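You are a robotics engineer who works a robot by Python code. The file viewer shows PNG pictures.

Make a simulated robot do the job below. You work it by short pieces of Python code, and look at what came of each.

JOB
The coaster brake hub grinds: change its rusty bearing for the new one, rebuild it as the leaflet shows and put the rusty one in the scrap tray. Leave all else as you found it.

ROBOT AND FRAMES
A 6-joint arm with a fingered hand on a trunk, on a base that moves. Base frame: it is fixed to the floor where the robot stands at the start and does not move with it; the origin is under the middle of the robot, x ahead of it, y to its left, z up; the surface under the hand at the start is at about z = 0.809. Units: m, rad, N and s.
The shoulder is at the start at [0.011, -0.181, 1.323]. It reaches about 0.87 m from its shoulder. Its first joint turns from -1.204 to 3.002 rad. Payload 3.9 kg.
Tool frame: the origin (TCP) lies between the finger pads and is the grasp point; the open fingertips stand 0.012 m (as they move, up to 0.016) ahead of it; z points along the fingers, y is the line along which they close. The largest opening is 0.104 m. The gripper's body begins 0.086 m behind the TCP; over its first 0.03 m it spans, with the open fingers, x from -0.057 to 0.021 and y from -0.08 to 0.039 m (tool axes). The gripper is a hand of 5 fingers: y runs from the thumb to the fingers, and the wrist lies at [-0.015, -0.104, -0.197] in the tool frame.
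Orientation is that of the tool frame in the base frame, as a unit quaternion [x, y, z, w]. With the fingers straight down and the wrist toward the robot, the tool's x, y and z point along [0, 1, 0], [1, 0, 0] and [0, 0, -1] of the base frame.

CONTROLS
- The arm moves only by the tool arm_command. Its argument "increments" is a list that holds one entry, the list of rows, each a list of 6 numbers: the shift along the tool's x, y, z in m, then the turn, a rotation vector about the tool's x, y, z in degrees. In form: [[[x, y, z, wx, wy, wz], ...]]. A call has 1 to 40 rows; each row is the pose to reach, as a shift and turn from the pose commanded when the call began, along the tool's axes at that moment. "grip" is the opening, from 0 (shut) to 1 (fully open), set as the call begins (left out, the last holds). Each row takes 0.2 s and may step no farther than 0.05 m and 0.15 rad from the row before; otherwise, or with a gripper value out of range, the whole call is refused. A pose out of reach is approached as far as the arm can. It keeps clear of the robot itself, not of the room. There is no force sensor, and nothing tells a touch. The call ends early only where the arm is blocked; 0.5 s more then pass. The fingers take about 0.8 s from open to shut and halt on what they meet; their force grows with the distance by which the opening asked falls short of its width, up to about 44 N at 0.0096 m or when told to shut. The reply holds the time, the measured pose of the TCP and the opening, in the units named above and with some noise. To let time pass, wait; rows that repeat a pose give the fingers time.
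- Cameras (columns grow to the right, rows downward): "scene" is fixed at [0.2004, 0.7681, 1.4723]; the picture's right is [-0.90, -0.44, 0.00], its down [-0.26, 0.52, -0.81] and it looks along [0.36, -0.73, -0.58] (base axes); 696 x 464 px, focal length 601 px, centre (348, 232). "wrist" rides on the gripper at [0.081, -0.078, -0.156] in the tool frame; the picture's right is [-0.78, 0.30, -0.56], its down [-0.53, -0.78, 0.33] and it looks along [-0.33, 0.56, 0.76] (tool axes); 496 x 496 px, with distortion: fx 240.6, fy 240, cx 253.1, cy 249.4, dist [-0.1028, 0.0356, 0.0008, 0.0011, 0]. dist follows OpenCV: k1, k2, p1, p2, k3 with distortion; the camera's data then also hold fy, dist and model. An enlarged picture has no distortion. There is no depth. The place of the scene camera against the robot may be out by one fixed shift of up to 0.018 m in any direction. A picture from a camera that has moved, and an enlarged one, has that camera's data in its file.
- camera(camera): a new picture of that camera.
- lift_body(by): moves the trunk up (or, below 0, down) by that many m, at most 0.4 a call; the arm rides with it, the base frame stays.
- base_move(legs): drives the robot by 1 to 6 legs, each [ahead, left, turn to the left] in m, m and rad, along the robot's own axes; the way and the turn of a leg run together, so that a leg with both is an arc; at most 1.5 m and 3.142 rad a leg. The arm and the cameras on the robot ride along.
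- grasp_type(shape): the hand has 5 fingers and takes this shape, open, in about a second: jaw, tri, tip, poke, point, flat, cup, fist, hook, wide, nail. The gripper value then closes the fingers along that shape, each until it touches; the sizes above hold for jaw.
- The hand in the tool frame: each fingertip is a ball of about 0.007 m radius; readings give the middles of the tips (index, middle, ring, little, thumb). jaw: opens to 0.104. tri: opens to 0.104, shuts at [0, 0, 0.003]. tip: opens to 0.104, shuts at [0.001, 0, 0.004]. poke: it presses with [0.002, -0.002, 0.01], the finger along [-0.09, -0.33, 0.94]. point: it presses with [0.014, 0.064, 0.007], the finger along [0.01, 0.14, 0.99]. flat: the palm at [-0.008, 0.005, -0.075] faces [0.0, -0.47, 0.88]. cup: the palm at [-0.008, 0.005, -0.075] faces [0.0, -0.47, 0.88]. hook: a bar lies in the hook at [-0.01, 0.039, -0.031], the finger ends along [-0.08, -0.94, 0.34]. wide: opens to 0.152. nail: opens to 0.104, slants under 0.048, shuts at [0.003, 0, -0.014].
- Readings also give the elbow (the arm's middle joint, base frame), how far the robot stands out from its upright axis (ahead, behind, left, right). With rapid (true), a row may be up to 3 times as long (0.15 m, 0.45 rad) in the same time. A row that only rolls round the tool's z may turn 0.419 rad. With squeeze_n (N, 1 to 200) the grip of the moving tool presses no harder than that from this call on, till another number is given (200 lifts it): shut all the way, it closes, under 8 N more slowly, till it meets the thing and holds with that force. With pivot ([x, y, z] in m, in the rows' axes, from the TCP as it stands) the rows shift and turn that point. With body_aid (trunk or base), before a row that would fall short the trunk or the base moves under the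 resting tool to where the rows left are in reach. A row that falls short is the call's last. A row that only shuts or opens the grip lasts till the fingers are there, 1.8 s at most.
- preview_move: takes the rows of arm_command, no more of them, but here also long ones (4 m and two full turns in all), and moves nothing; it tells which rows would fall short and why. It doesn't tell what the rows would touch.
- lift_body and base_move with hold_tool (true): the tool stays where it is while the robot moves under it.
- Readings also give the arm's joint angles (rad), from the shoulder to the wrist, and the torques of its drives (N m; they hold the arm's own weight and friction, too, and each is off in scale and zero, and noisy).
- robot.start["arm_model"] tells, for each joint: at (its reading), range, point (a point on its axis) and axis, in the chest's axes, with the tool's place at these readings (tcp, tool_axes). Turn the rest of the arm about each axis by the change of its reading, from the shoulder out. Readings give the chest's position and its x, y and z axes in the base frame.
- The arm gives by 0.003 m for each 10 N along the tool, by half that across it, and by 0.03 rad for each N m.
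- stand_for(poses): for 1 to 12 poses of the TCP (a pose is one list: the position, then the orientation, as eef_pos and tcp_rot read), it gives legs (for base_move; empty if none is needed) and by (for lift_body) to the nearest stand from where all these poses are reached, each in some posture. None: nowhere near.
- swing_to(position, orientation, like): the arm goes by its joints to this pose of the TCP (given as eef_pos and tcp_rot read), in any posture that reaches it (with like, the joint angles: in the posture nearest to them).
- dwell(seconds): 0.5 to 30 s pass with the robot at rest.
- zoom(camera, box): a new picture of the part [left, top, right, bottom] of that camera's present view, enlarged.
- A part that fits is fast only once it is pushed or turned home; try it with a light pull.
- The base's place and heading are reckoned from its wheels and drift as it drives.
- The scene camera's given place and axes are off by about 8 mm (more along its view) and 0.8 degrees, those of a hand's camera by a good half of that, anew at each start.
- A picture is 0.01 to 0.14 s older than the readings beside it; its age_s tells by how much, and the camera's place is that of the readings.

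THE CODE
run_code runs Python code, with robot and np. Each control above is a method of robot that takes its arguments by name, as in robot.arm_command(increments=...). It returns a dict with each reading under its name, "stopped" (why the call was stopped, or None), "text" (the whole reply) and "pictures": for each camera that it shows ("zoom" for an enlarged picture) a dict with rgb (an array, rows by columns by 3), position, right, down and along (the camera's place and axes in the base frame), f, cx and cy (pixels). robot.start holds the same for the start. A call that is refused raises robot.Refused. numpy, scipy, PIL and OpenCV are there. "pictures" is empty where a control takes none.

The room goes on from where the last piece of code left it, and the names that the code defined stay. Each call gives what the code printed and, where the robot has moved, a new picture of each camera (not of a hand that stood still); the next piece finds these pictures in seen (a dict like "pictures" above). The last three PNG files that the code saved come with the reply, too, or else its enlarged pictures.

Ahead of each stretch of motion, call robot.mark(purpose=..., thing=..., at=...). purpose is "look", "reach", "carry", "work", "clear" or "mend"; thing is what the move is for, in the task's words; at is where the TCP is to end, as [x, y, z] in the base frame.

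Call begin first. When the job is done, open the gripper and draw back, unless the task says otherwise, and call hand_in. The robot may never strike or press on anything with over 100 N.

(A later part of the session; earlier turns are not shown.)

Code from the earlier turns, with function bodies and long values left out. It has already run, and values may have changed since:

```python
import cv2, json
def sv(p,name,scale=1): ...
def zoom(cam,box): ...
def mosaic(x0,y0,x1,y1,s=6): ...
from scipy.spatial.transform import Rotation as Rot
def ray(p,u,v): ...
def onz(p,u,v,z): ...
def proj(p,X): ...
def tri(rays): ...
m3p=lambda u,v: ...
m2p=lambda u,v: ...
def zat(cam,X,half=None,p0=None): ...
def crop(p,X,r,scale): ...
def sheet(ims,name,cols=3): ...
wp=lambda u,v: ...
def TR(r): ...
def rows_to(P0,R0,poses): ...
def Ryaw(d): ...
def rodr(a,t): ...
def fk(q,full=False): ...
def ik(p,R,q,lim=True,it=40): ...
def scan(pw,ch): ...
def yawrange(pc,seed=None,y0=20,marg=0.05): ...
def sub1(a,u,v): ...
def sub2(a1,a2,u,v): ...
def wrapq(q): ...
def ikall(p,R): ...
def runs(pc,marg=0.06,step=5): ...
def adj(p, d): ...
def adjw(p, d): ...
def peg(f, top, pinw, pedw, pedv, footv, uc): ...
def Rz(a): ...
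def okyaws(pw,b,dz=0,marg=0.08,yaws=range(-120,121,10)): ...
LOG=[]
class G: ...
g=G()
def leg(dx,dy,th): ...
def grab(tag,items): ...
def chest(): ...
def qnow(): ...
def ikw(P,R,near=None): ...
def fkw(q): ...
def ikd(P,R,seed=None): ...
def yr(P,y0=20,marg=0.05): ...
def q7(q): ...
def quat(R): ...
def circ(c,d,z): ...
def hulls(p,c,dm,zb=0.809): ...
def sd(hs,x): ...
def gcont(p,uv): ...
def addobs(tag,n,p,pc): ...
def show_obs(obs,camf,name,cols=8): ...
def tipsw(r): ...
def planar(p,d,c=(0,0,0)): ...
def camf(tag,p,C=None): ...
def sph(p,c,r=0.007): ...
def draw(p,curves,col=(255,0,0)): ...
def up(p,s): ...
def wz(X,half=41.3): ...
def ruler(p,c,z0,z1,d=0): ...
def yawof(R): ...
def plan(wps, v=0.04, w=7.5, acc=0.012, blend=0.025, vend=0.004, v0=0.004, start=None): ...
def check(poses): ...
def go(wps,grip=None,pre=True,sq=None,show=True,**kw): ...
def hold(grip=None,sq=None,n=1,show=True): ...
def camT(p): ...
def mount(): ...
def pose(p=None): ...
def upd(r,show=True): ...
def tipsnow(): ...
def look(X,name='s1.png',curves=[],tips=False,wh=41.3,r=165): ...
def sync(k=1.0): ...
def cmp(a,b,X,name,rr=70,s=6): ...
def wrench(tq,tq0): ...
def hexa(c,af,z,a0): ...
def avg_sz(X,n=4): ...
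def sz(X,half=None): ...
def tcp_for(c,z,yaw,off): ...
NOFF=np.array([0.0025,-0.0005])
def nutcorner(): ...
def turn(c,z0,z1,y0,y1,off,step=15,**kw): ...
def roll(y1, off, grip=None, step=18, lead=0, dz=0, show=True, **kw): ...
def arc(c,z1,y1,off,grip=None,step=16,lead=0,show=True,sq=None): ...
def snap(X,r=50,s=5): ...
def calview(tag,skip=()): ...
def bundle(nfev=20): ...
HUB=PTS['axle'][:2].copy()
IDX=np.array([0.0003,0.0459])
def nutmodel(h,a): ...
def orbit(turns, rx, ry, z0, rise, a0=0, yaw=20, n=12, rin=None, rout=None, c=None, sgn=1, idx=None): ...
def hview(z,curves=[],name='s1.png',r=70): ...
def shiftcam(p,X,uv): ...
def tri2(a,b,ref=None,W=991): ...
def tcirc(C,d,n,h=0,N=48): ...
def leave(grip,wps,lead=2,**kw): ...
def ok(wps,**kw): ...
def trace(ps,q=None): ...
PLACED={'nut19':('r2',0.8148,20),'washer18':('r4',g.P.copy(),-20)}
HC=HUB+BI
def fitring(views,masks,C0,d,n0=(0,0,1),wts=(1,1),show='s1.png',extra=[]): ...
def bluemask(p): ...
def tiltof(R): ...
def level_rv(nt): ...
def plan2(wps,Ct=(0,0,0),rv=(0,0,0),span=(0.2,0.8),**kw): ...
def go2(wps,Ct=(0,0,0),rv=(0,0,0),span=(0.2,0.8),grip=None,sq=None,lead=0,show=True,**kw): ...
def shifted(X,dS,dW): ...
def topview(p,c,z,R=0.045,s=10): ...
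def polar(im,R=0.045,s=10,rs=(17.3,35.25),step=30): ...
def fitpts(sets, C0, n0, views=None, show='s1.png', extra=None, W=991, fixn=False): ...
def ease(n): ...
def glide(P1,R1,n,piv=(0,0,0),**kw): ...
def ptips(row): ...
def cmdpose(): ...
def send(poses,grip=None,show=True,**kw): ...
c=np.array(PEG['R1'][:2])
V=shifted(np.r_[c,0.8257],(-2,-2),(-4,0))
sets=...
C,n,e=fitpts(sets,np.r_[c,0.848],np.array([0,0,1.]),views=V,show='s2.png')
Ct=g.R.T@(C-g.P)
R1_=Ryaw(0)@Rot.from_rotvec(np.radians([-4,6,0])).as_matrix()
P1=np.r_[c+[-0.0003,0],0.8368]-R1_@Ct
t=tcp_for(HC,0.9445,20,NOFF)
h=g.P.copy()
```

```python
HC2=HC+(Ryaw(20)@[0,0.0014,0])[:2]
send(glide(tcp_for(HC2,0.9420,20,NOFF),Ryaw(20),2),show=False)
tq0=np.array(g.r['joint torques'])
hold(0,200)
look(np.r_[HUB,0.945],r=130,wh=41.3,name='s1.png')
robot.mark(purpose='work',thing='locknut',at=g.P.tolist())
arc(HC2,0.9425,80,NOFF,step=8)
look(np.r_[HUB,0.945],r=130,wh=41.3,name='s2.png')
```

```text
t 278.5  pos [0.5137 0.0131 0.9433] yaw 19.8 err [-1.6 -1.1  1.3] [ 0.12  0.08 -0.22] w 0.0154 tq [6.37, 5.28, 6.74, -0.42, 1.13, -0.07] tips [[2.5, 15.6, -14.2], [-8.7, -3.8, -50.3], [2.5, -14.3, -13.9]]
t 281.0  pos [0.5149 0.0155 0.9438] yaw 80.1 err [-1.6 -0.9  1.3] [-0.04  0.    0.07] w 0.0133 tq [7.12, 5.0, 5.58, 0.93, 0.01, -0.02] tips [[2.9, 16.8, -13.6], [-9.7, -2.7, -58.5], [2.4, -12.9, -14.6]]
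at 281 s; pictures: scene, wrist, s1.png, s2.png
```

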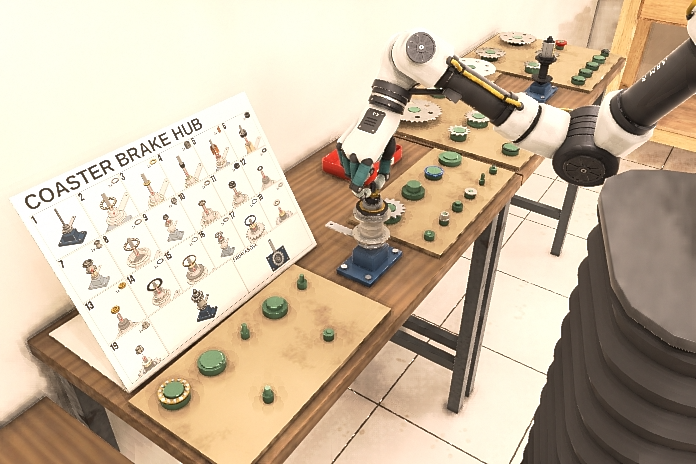

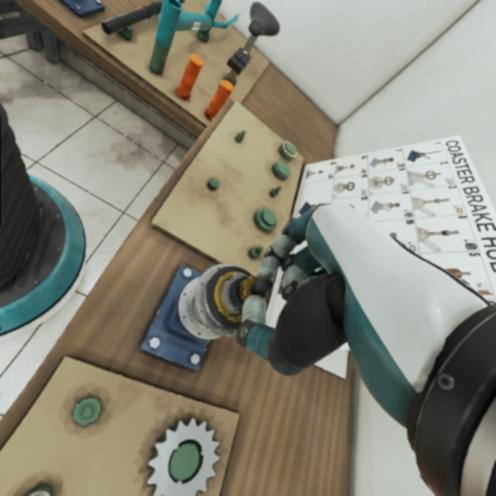

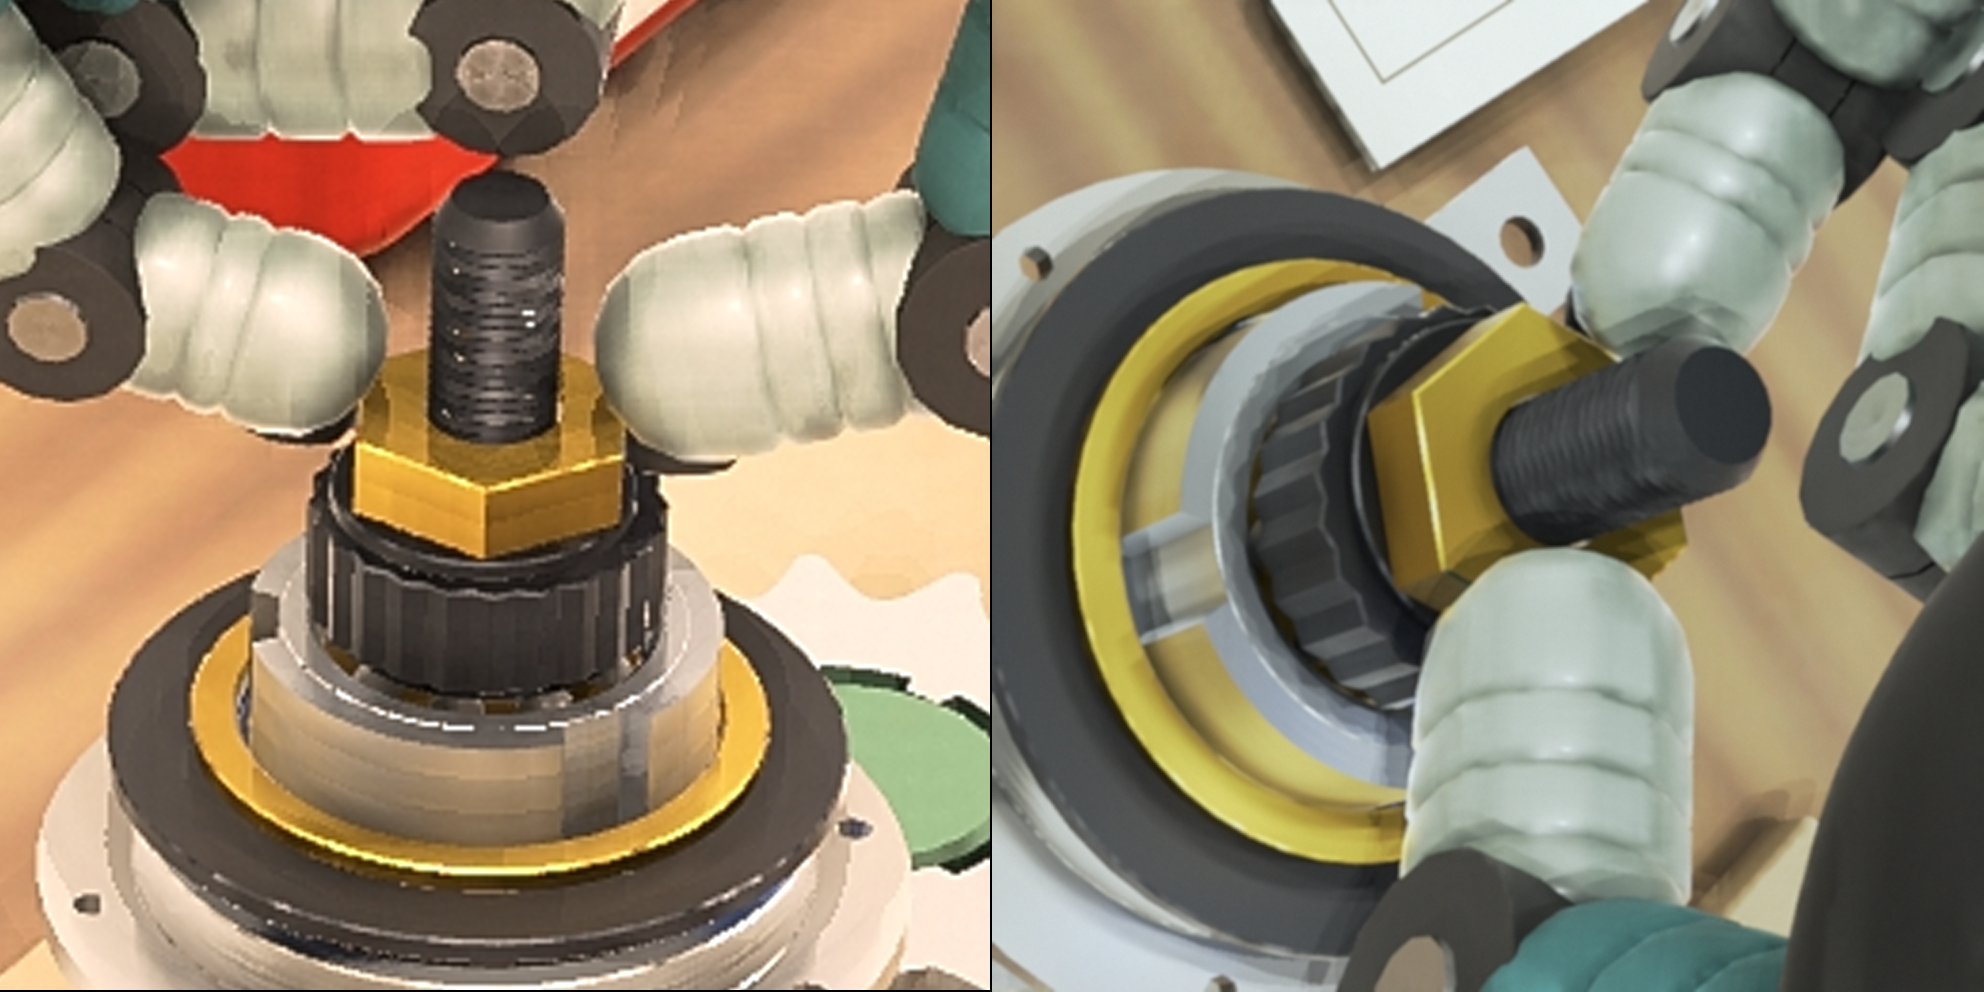

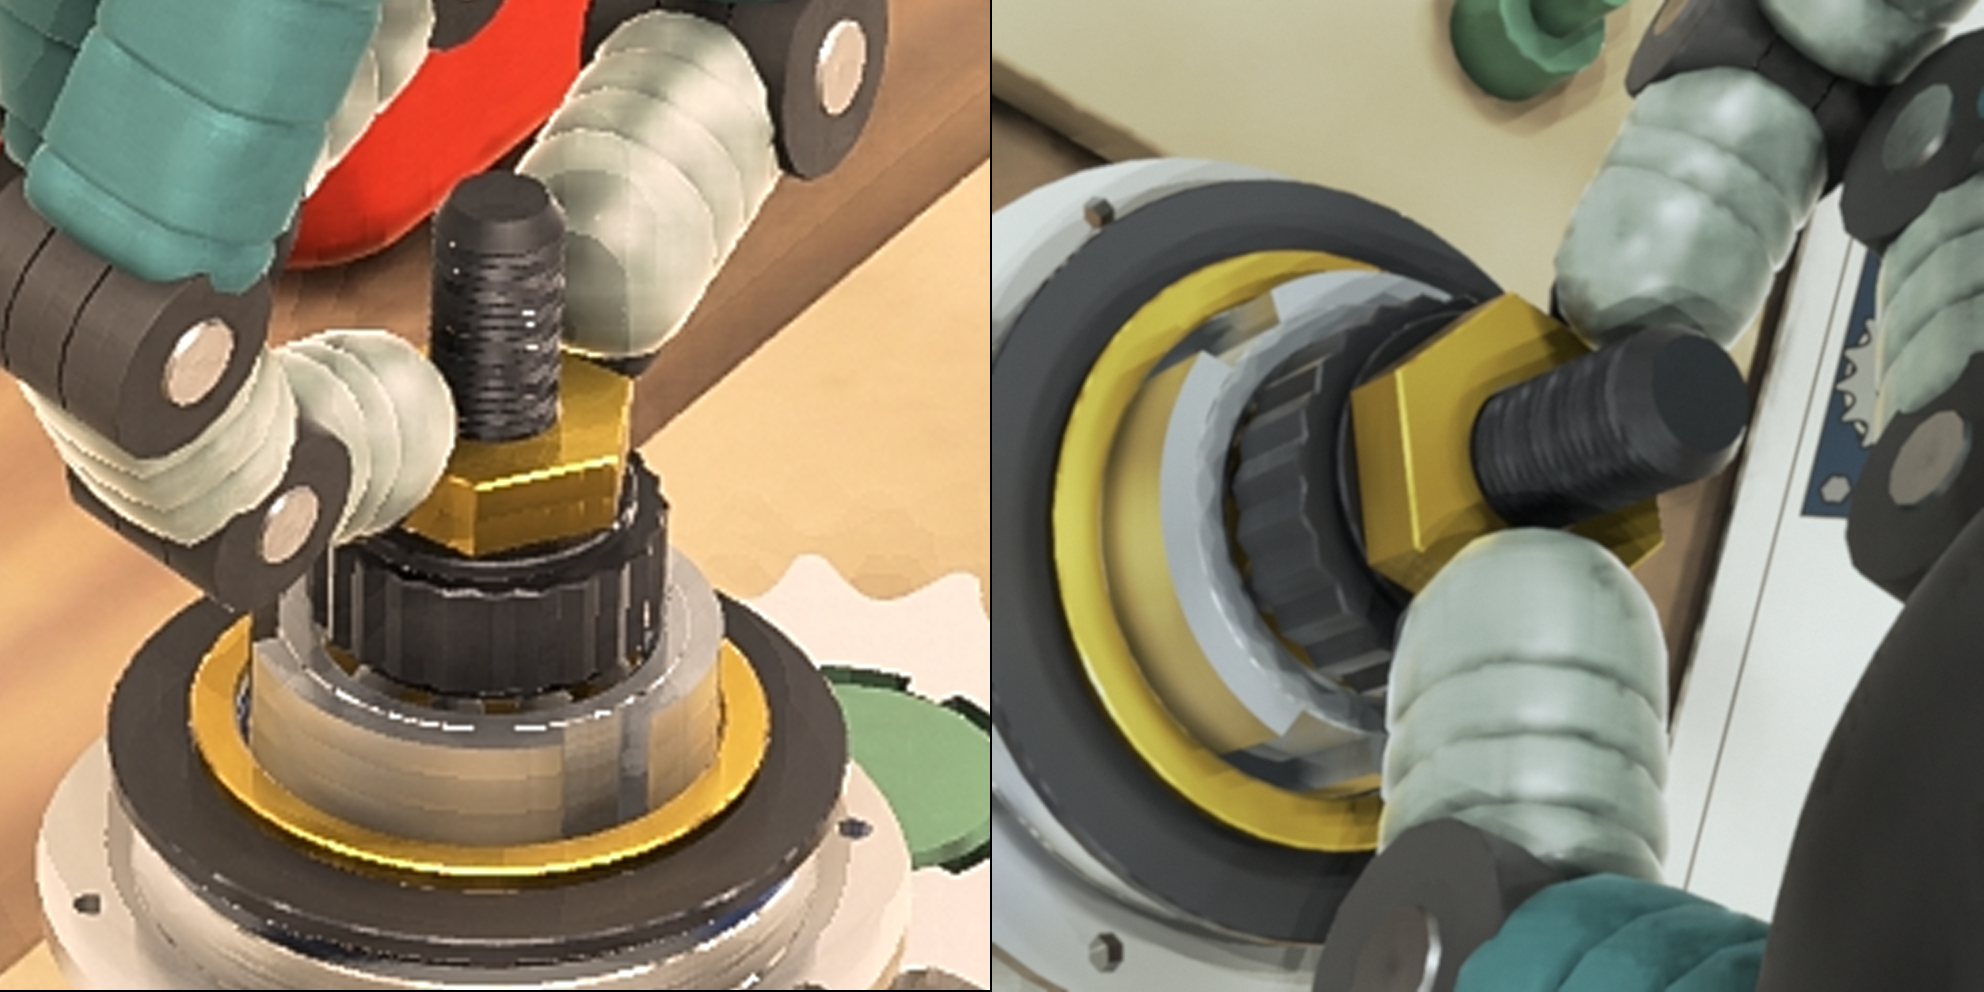

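```python
arc(HC2,0.9427,104,NOFF,step=10,show=False)
R20=Ryaw(20);z0=0.9557
st=tcp_for(HC+(R20@[0,0.008+0.015,0])[:2],z0,20,IDX)
ps=[(g.P,g.R)]*2+plan([(g.P[0],g.P[1],0.957,85),(*st,20)],v=0.02,w=8)
send(ps,grip=0.75)
look(np.r_[HUB,0.948],r=165,wh=50,tips=True,name='s1.png')
send(orbit(3,0.011,0.008,z0,0.0004,rin=0.015,rout=0.013))
hview(0.952,[hexa(HUB,0.019,0.952,50),hexa(HUB,0.019,0.956,50)],name='s2.png')
```

```text
t 286.9  pos [0.4907 0.0078 0.9561] yaw 20.2 err [-0.6  0.1  0.4] [ 0.01 -0.14  0.21] w 0.0776 tq [6.4, 4.01, 6.44, -0.64, 0.98, -0.09] tips [[-0.4, 46.4, 3.8], [-9.2, -4.7, -47.9], [-0.5, -47.2, 3.7]]
t 295.4  pos [0.477  0.0164 0.9598] yaw 21.5 err [-12.4   9.3   2.9] [0.56 0.57 1.48] w 0.0732 tq [11.33, 14.45, 2.76, -5.4, 6.41, -0.27] tips [[-0.3, 21.8, 4.4], [-9.2, -4.7, -47.9], [-0.5, -47.2, 3.7]]
at 295 s; pictures: scene, wrist, s1.png, s2.png
```

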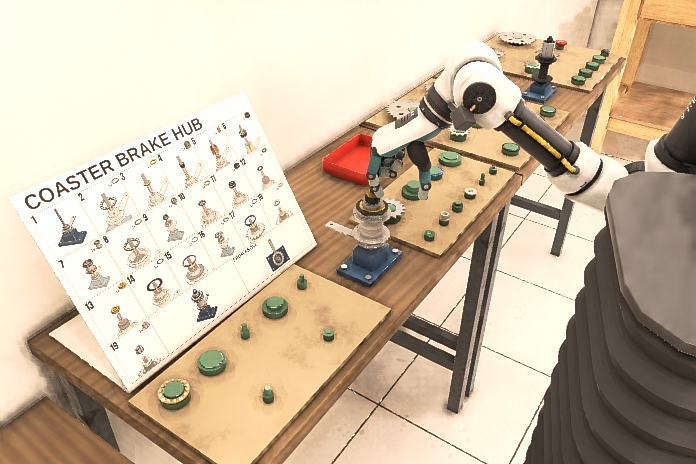

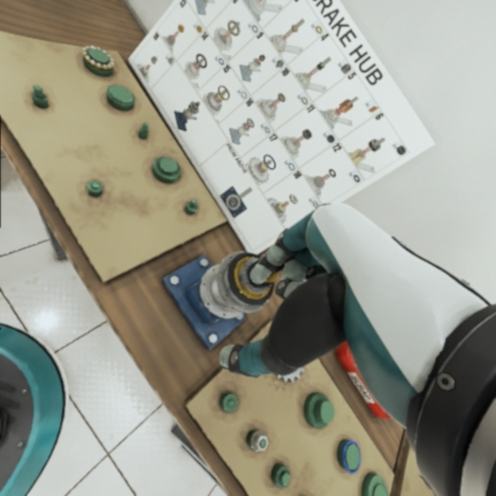

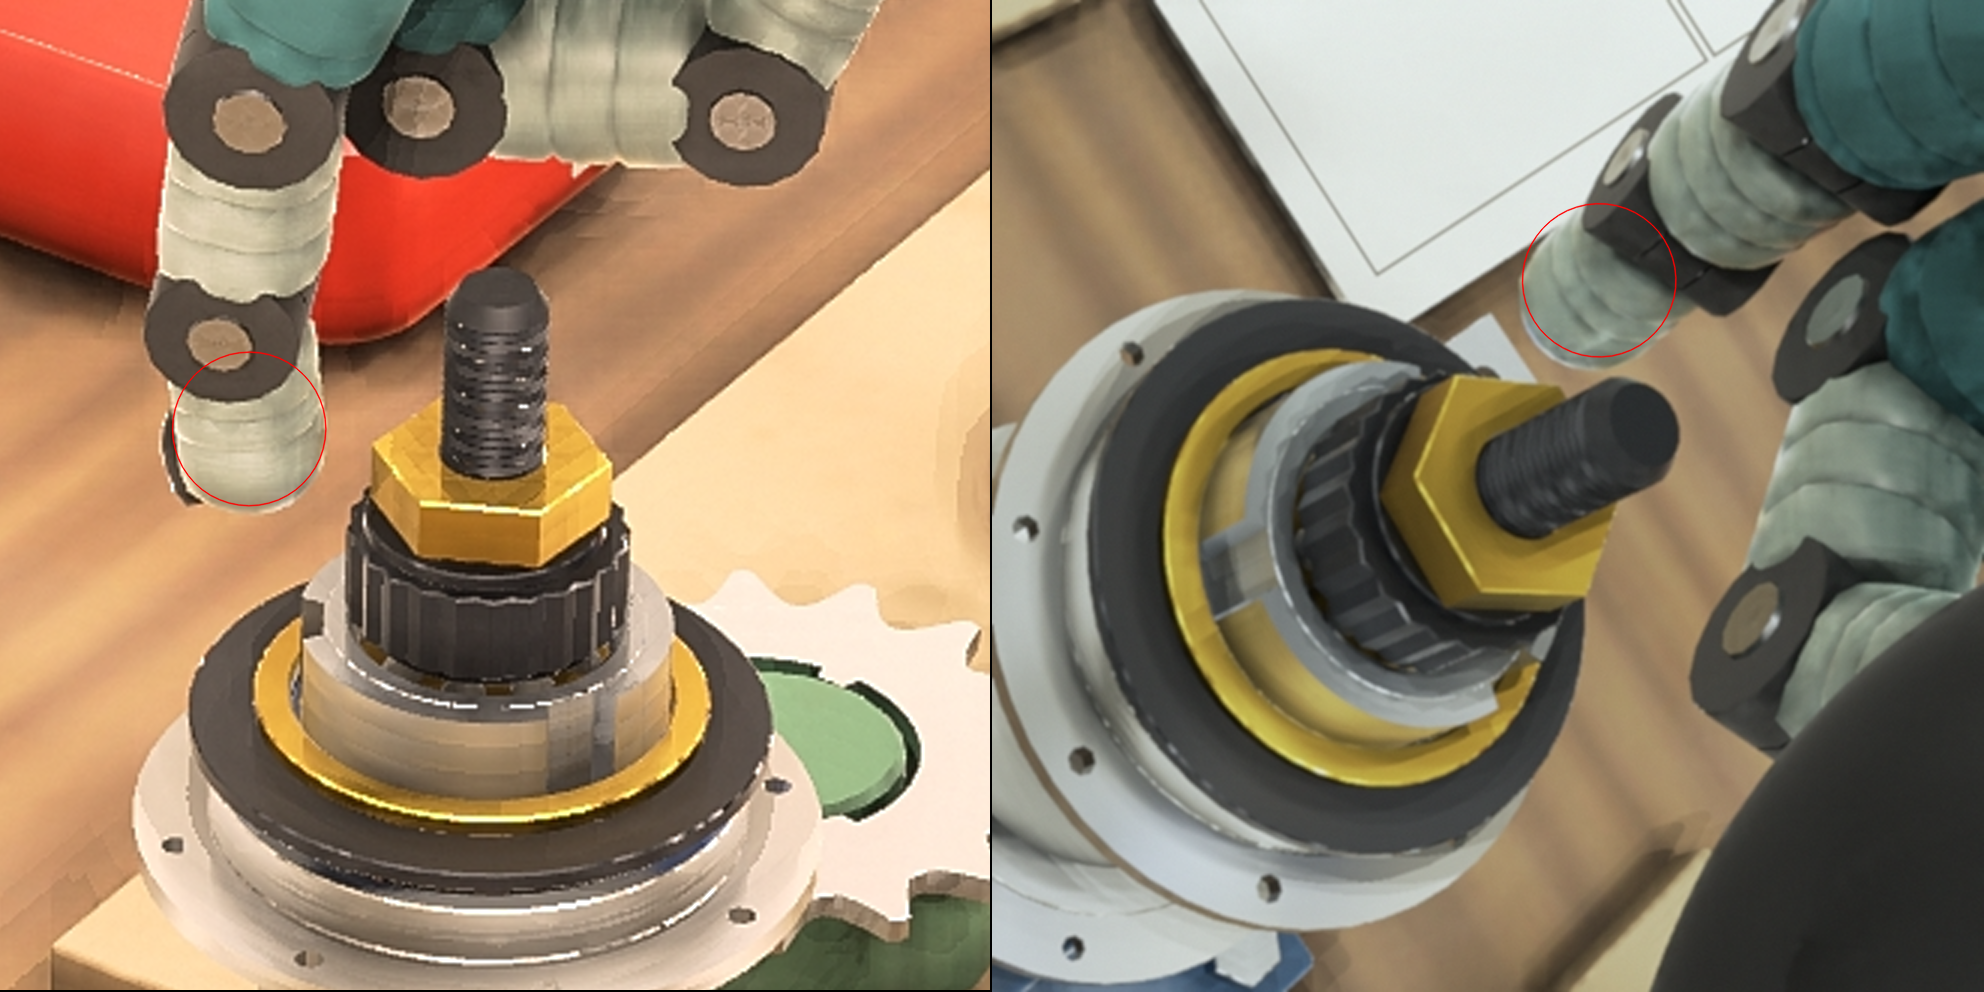

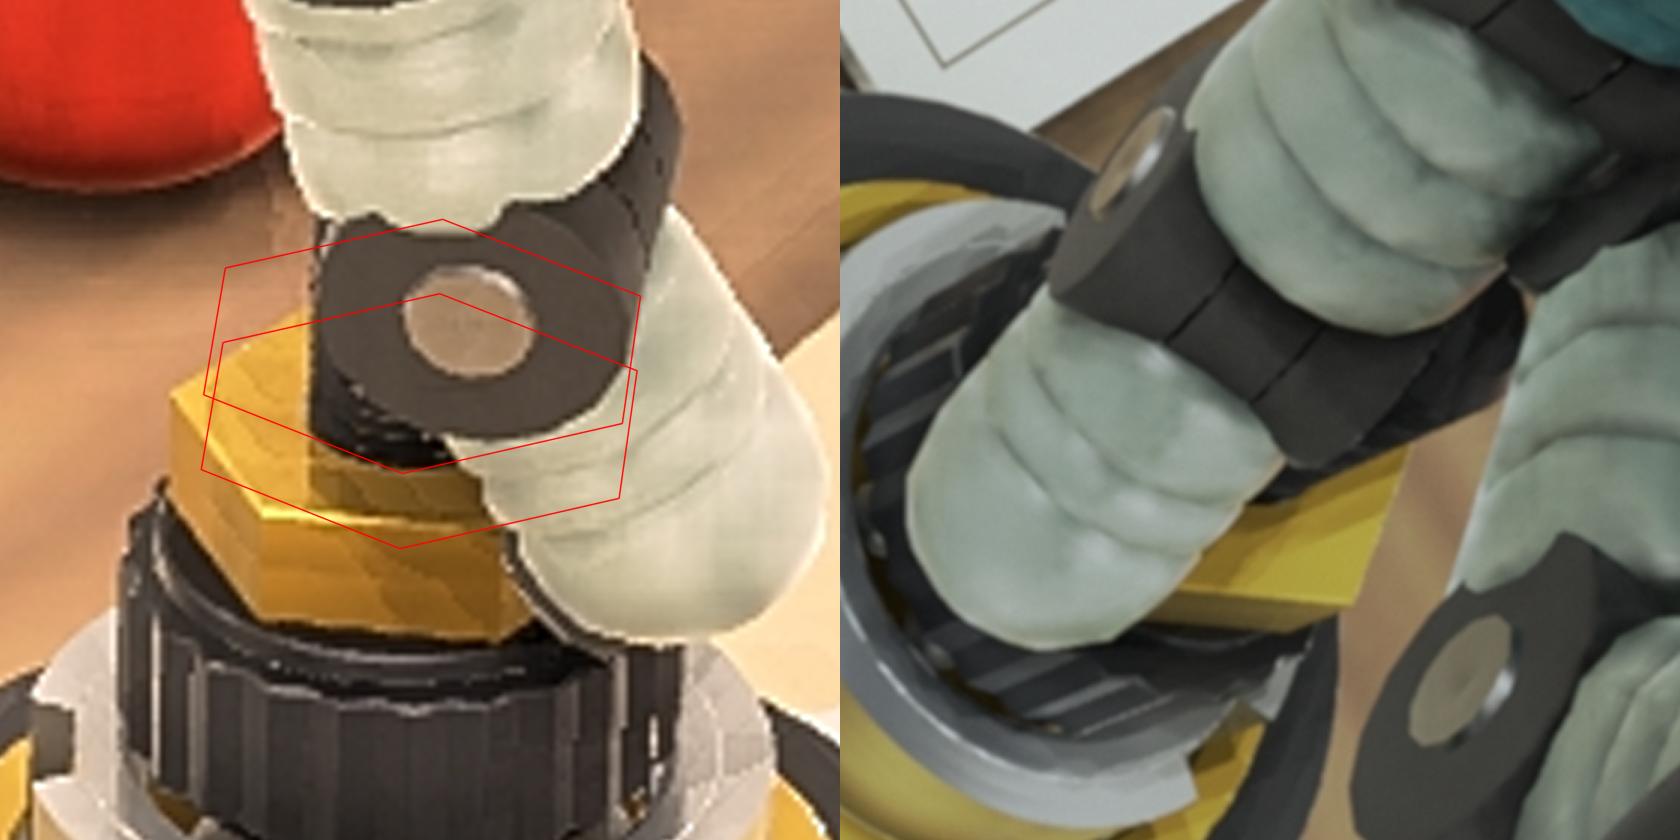

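```python
print(wrench(g.r['joint torques'],tq0),g.r['robot x, y, heading'],g.r['chest position'])
def orbP(a,r,z,yaw=20):
    R=Ryaw(yaw);a=np.radians(a);return tcp_for(HC+(R@[r*np.sin(a),r*np.cos(a),0])[:2],z,yaw,IDX)
robot.mark(purpose='mend',thing='locknut',at=orbP(135,0.022,0.957).tolist())
send(glide(orbP(135,0.022,0.957),R20,5))
print(g.r['robot x, y, heading'],g.r['chest position'])
look(np.r_[HUB,0.948],r=165,wh=50,tips=True,curves=[circ(HUB,0.007,0.969),circ(HUB,0.026,0.9445)])
```

```text
[ 40.9039 -13.3015 -12.2854  -0.5146] [0.0147, 0.1617, 0.215] [-0.0216, 0.1553, 1.3226]
t 297.0  pos [0.4446 0.0063 0.9544] yaw 19.9 err [-5.2 -2.9 -2.6] [-0.07  0.5  -0.08] w 0.0785 tq [7.95, 2.79, 7.87, -0.4, 4.38, -0.01] tips [[-3.1, 54.6, 2.3], [-9.2, -4.7, -47.9], [-0.5, -47.2, 3.7]]
[0.015, 0.1615, 0.215] [-0.0148, 0.1527, 1.3222]
at 297 s; pictures: scene, wrist, s1.png
```

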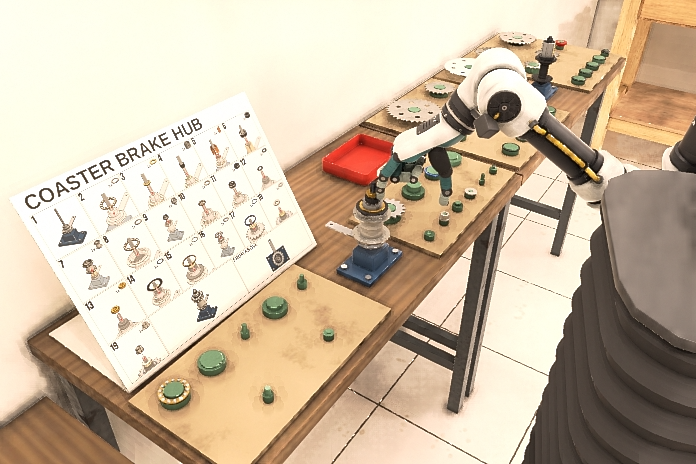

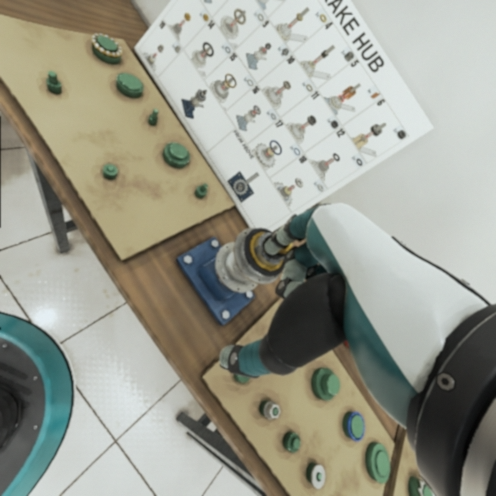

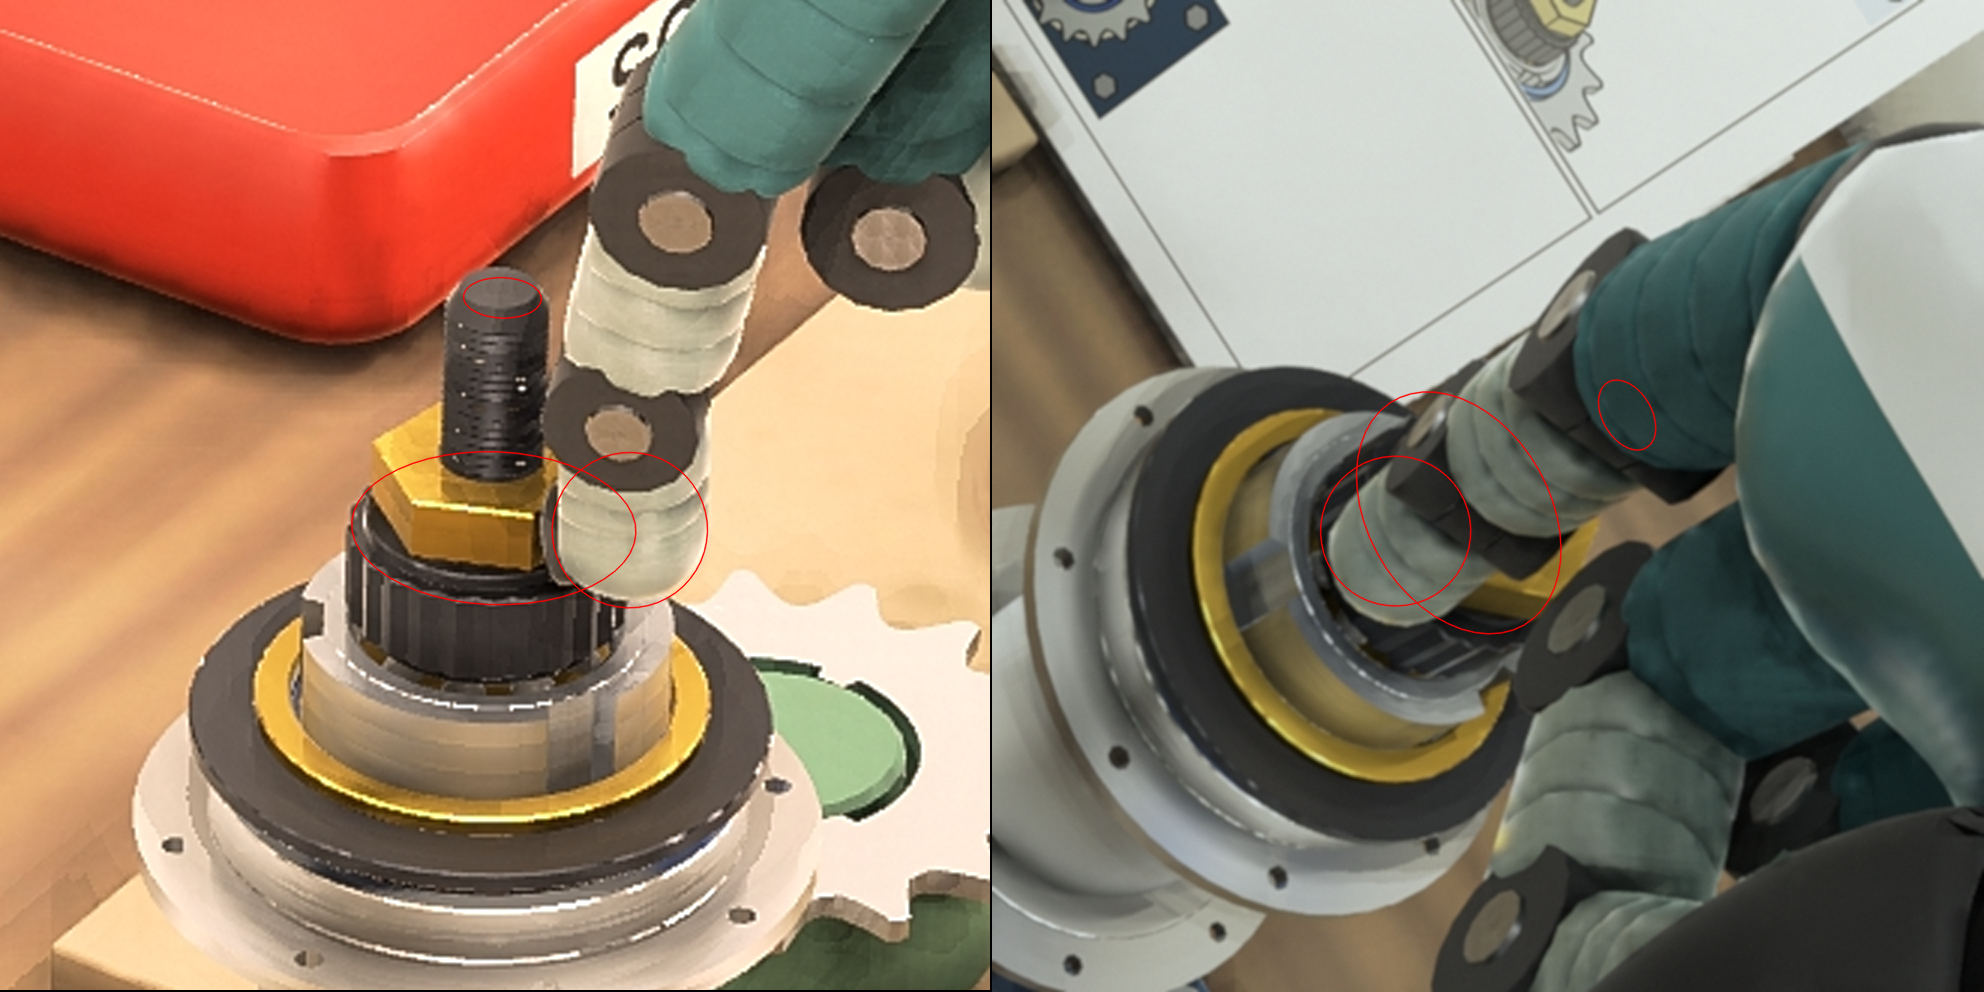

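```python
tqf=[L for L in LOG if abs(L['time_s']-286.9)<0.2][0]['joint torques']
F=wrench(g.r['joint torques'],tqf);print(F,'tool',g.R.T@F[:3])
T=tipsnow()[0];d=T[:2]-HUB;print(T,np.hypot(*d)*1e3,np.degrees(np.arctan2(d[1],d[0])))
X=np.r_[HUB+[-0.008,0.005],0.951]
p=crop(camf('S',sz(X)),X,60,480/60);w=crop(camf('w',wz(X)),X,100,480/100)
sheet([p,w],'s1.png')
```

```text
[16.5252  4.5996 -0.667   0.0887] tool [-1.3298 17.1018  0.667 ]
[0.4969 0.022  0.9516] 16.359394416692695 162.1695956350319
at 297 s; pictures: s1.png
```

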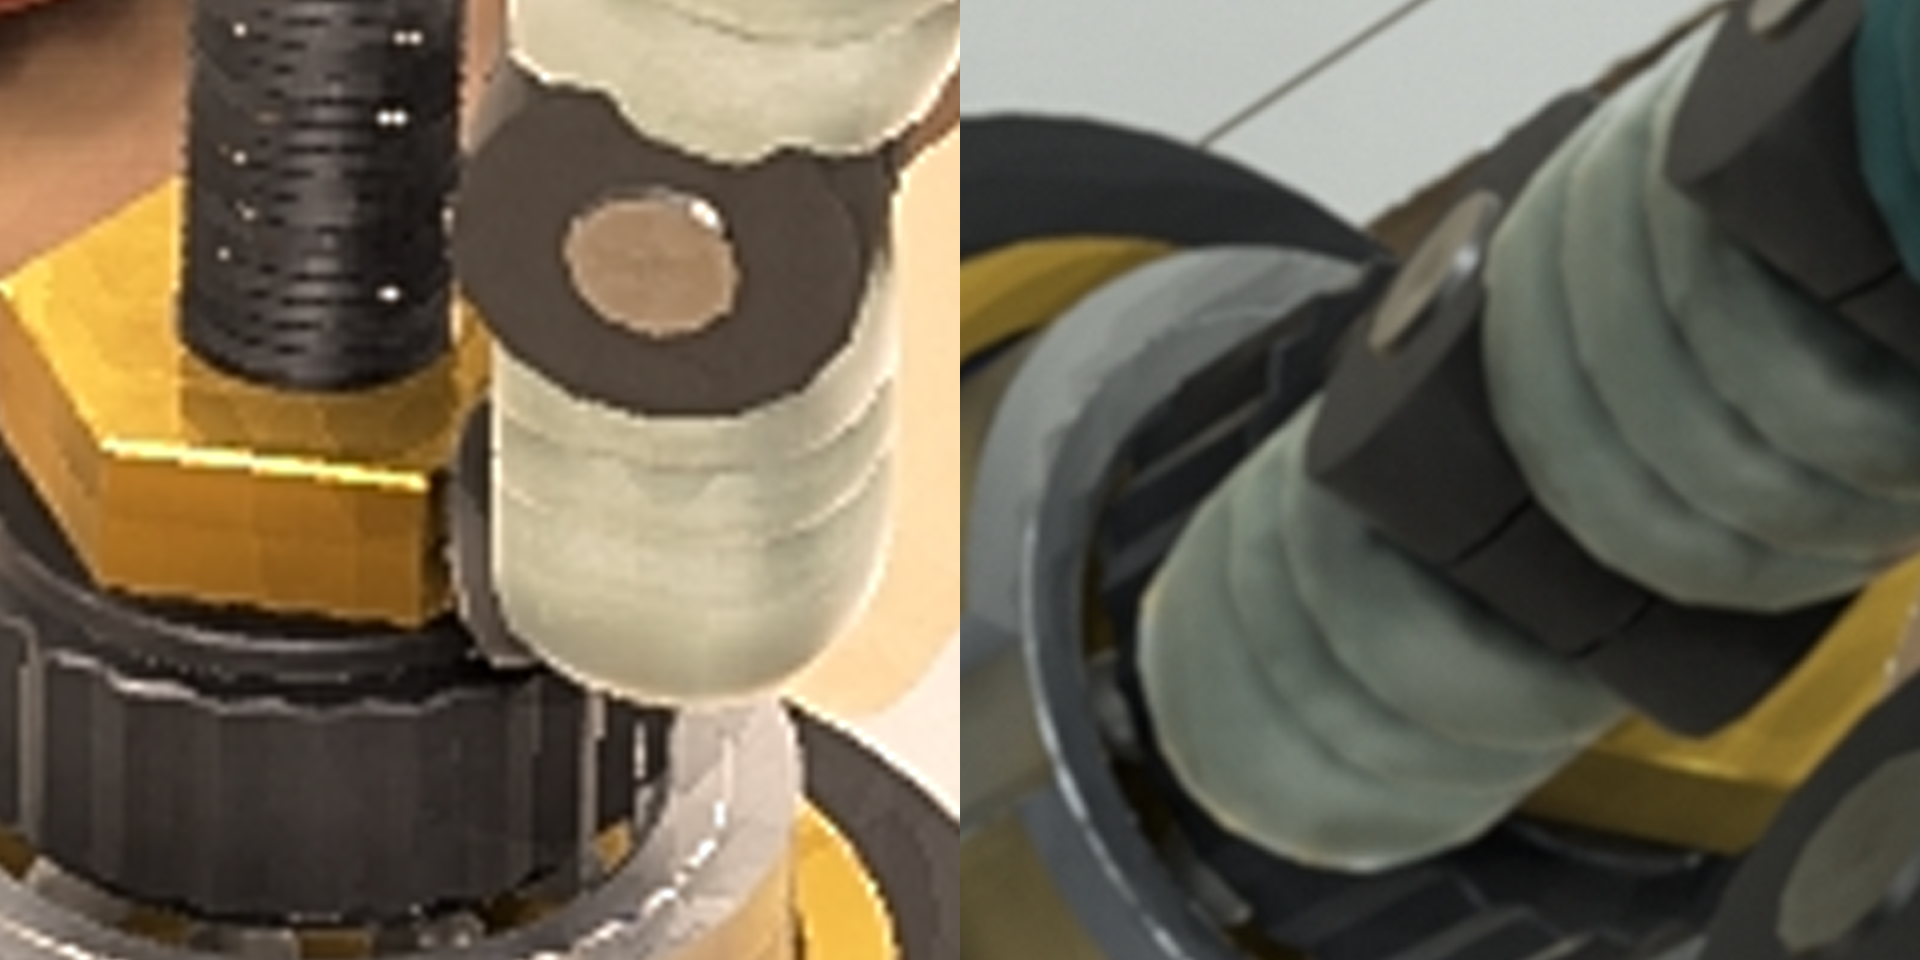

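```python
for y in (-14,-12,-10,-8,-6,108,112,116,120,125):
    P_=tcp_for(HC2,0.9425,y,NOFF);ps=plan([(0.47,0.01,0.99,20),(*P_,y)],v=0.045,w=8.5,acc=0.05);c_=check(ps);print(y,str(c_)[:70])
h=g.P+g.R@[0.002,-0.016,0];t=tcp_for(HC2,0.9420,-7,NOFF)
go([(*h,20,0.008),(h[0],h[1],0.992,20,0.015),(t[0],t[1],0.992,-2,0.02)],blend=0.015,grip=0.6)
robot.mark(purpose='reach',thing='locknut',at=t.tolist())
go([(t[0],t[1],0.975,-7,0.006),(*t,-7,0.008)],grip=0.21,blend=0.002)
look(np.r_[HUB,0.948],r=130,wh=41.3,tips=True)
```

```text
-14 None
-12 None
-10 None
-8 None
-6 None
108 None
112 row 13 (row 13: joint 5 at its end (1 is at the shoulder); short by 0.
116 row 13 (row 13: joint 5 at its end (1 is at the shoulder); short by 0.
120 row 13, 14 (row 13: joint 5 at its end (1 is at the shoulder); short b
125 row 12, 13, 14 (row 12: joint 5 at its end (1 is at the shoulder); sho
t 300.1  pos [0.5157 0.0153 0.992 ] yaw -1.9 err [1.5 1.5 0. ] [0.07 0.06 0.1 ] w 0.0623 tq [7.11, 0.57, 6.69, -0.68, 0.82, -0.14] tips [[-0.1, 38.3, -2.9], [-8.6, -3.0, -47.0], [0.0, -39.7, -3.9]]
t 302.4  pos [0.513  0.013  0.9416] yaw -6.9 err [-1.2 -0.8 -0.4] [-0.06 -0.    0.09] w 0.0214 tq [7.26, -0.06, 7.59, -0.88, 0.76, -0.11] tips [[3.1, 18.3, -13.7], [-8.6, -3.0, -47.0], [1.5, -19.1, -15.1]]
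at 302 s; pictures: scene, wrist, s1.png
```

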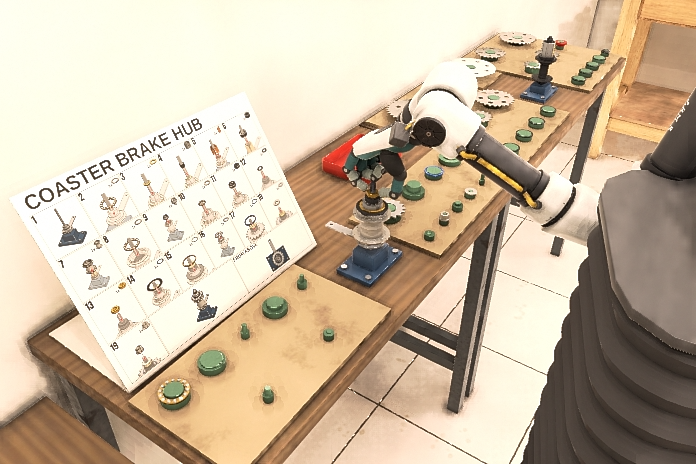

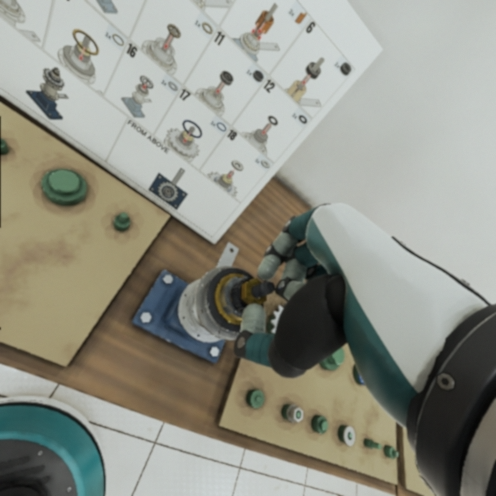

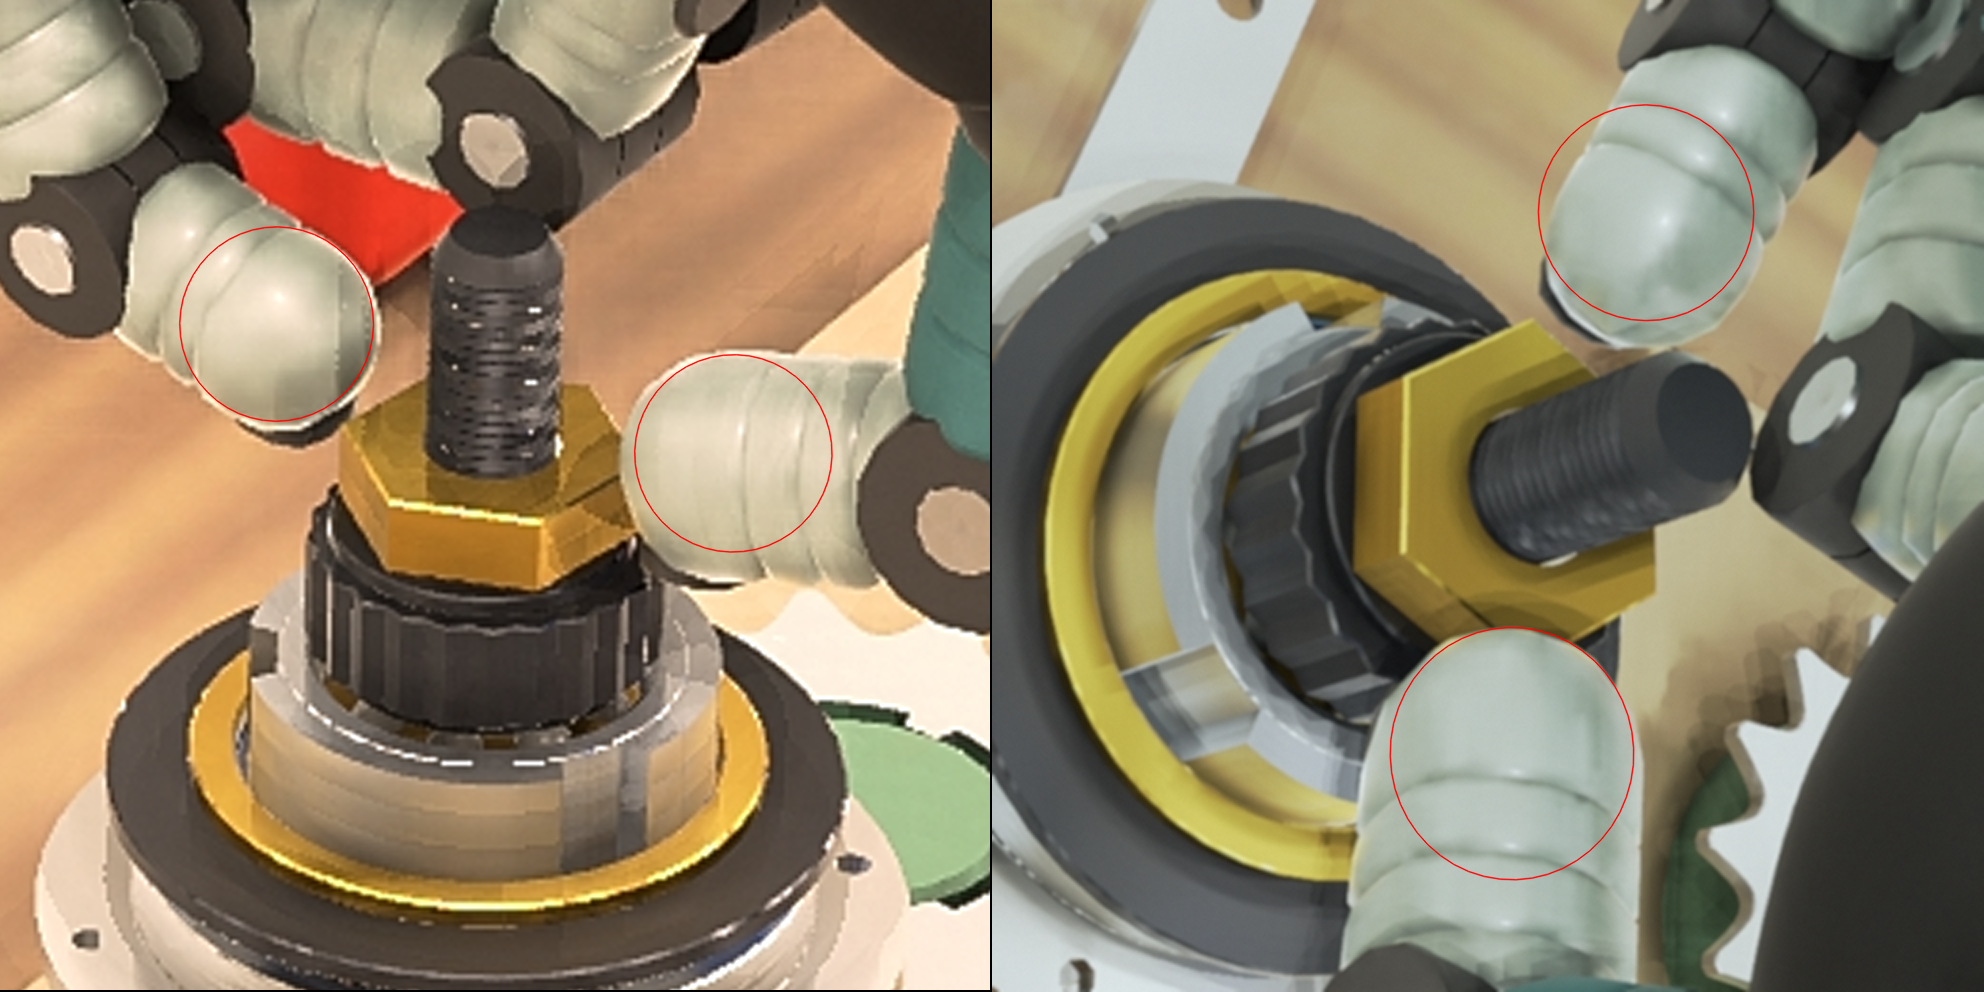

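```python
def goldnut(show=None):
    X=np.r_[HUB,0.950];p=crop(camf('S',sz(X)),X,50,4.0);a=p['rgb'].astype(int)
    m=(a[...,0]>70)&(a[...,0]-a[...,2]>0.62*a[...,0])&(a[...,1]>0.48*a[...,0])
    m=cv2.morphologyEx(m.astype(np.uint8),cv2.MORPH_OPEN,np.ones((5,5),np.uint8))
    nl,lab,st,_=cv2.connectedComponentsWithStats(m);k=1+np.argmax(st[1:,4]*(st[1:,1]<260));m=lab==k
    xs=np.nonzero(m.any(0))[0][8:-8];ys=np.array([np.nonzero(m[:,x])[0].max() for x in xs])+1.0
    best=None
    for a0 in np.arange(0,60,1.0):
        u=proj(p,hexa(HUB,0.019,0.946,a0));u2=proj(p,hexa(HUB,0.019,0.947,a0));k_=(u-u2)[:,1].mean()
        i0,i1=u[:,0].argmin(),u[:,0].argmax();ln=u[i0,1]+(u[:,0]-u[i0,0])*(u[i1,1]-u[i0,1])/(u[i1,0]-u[i0,0])
        lo=u[u[:,1]>=ln-1e-6];lo=lo[np.argsort(lo[:,0])]
        d=np.interp(xs+0.5,lo[:,0]-3,lo[:,1])-ys;md=np.median(d);e=np.minimum(np.abs(d-md),4).mean()
        if best is None or e<best[0]:best=(e,a0,md/k_)
    if show:sheet([draw(p,[hexa(HUB,0.019,0.946+best[2]/1e3,best[1])])],show)
    return 'rise %.2f mm, flats at %d (err %.1f)'%(best[2],(best[1]+30+20)%60-20,best[0])
print(goldnut())
robot.mark(purpose='work',thing='locknut',at=g.P.tolist())
def strokeL(z,y0=-12,y1=108,c=None,op=0.21,step=11,dz=0.0003,show=False):
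    c=HC2 if c is None else c
    hold(0,200,show=False)
    arc(c,z+dz,y1,NOFF,step=step,show=show)
    arc(c,z+dz,y0,NOFF,grip=op,lead=2,step=20,show=show)
zL=0.9420
for k in range(2):
    strokeL(zL,show=True);zL+=0.0003;print(goldnut())
look(np.r_[HUB,0.948],r=130,wh=41.3,tips=False)
```

```text
rise 0.88 mm, flats at -19 (err 2.6)
t 307.0  pos [0.514  0.0181 0.9438] yaw 108.2 err [-2.2  0.5  1.5] [0.36 0.18 0.23] w 0.0114 tq [9.01, 6.82, 5.2, 0.11, -0.17, -0.11] tips [[2.8, 15.0, -13.5], [-9.2, -2.5, -58.6], [1.3, -14.1, -13.8]]
t 310.1  pos [0.5133 0.015  0.9434] yaw -12.1 err [-0.7  1.2  1.1] [ 0.29 -0.16 -0.07] w 0.0227 tq [7.26, -0.25, 6.89, -0.82, 0.77, -0.02] tips [[3.0, 19.2, -14.6], [-8.5, -4.0, -47.0], [1.9, -19.1, -15.1]]
rise 1.17 mm, flats at -20 (err 2.4)
t 314.6  pos [0.5144 0.0187 0.9462] yaw 107.9 err [-1.8  1.1  3.6] [ 0.32  0.08 -0.07] w 0.0109 tq [8.88, 6.15, 5.33, 0.03, 0.1, -0.19] tips [[2.8, 15.6, -13.4], [-7.9, -2.9, -57.9], [2.8, -14.2, -14.3]]
t 317.6  pos [0.5137 0.0155 0.9442] yaw -11.9 err [-0.3  1.7  1.6] [ 0.21 -0.3   0.13] w 0.0223 tq [7.3, -0.07, 6.33, -0.9, 0.83, -0.14] tips [[2.2, 18.4, -14.0], [-7.9, -4.7, -46.9], [2.7, -18.5, -15.0]]
rise 1.50 mm, flats at -19 (err 2.3)
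at 318 s; pictures: scene, wrist, s1.png
```

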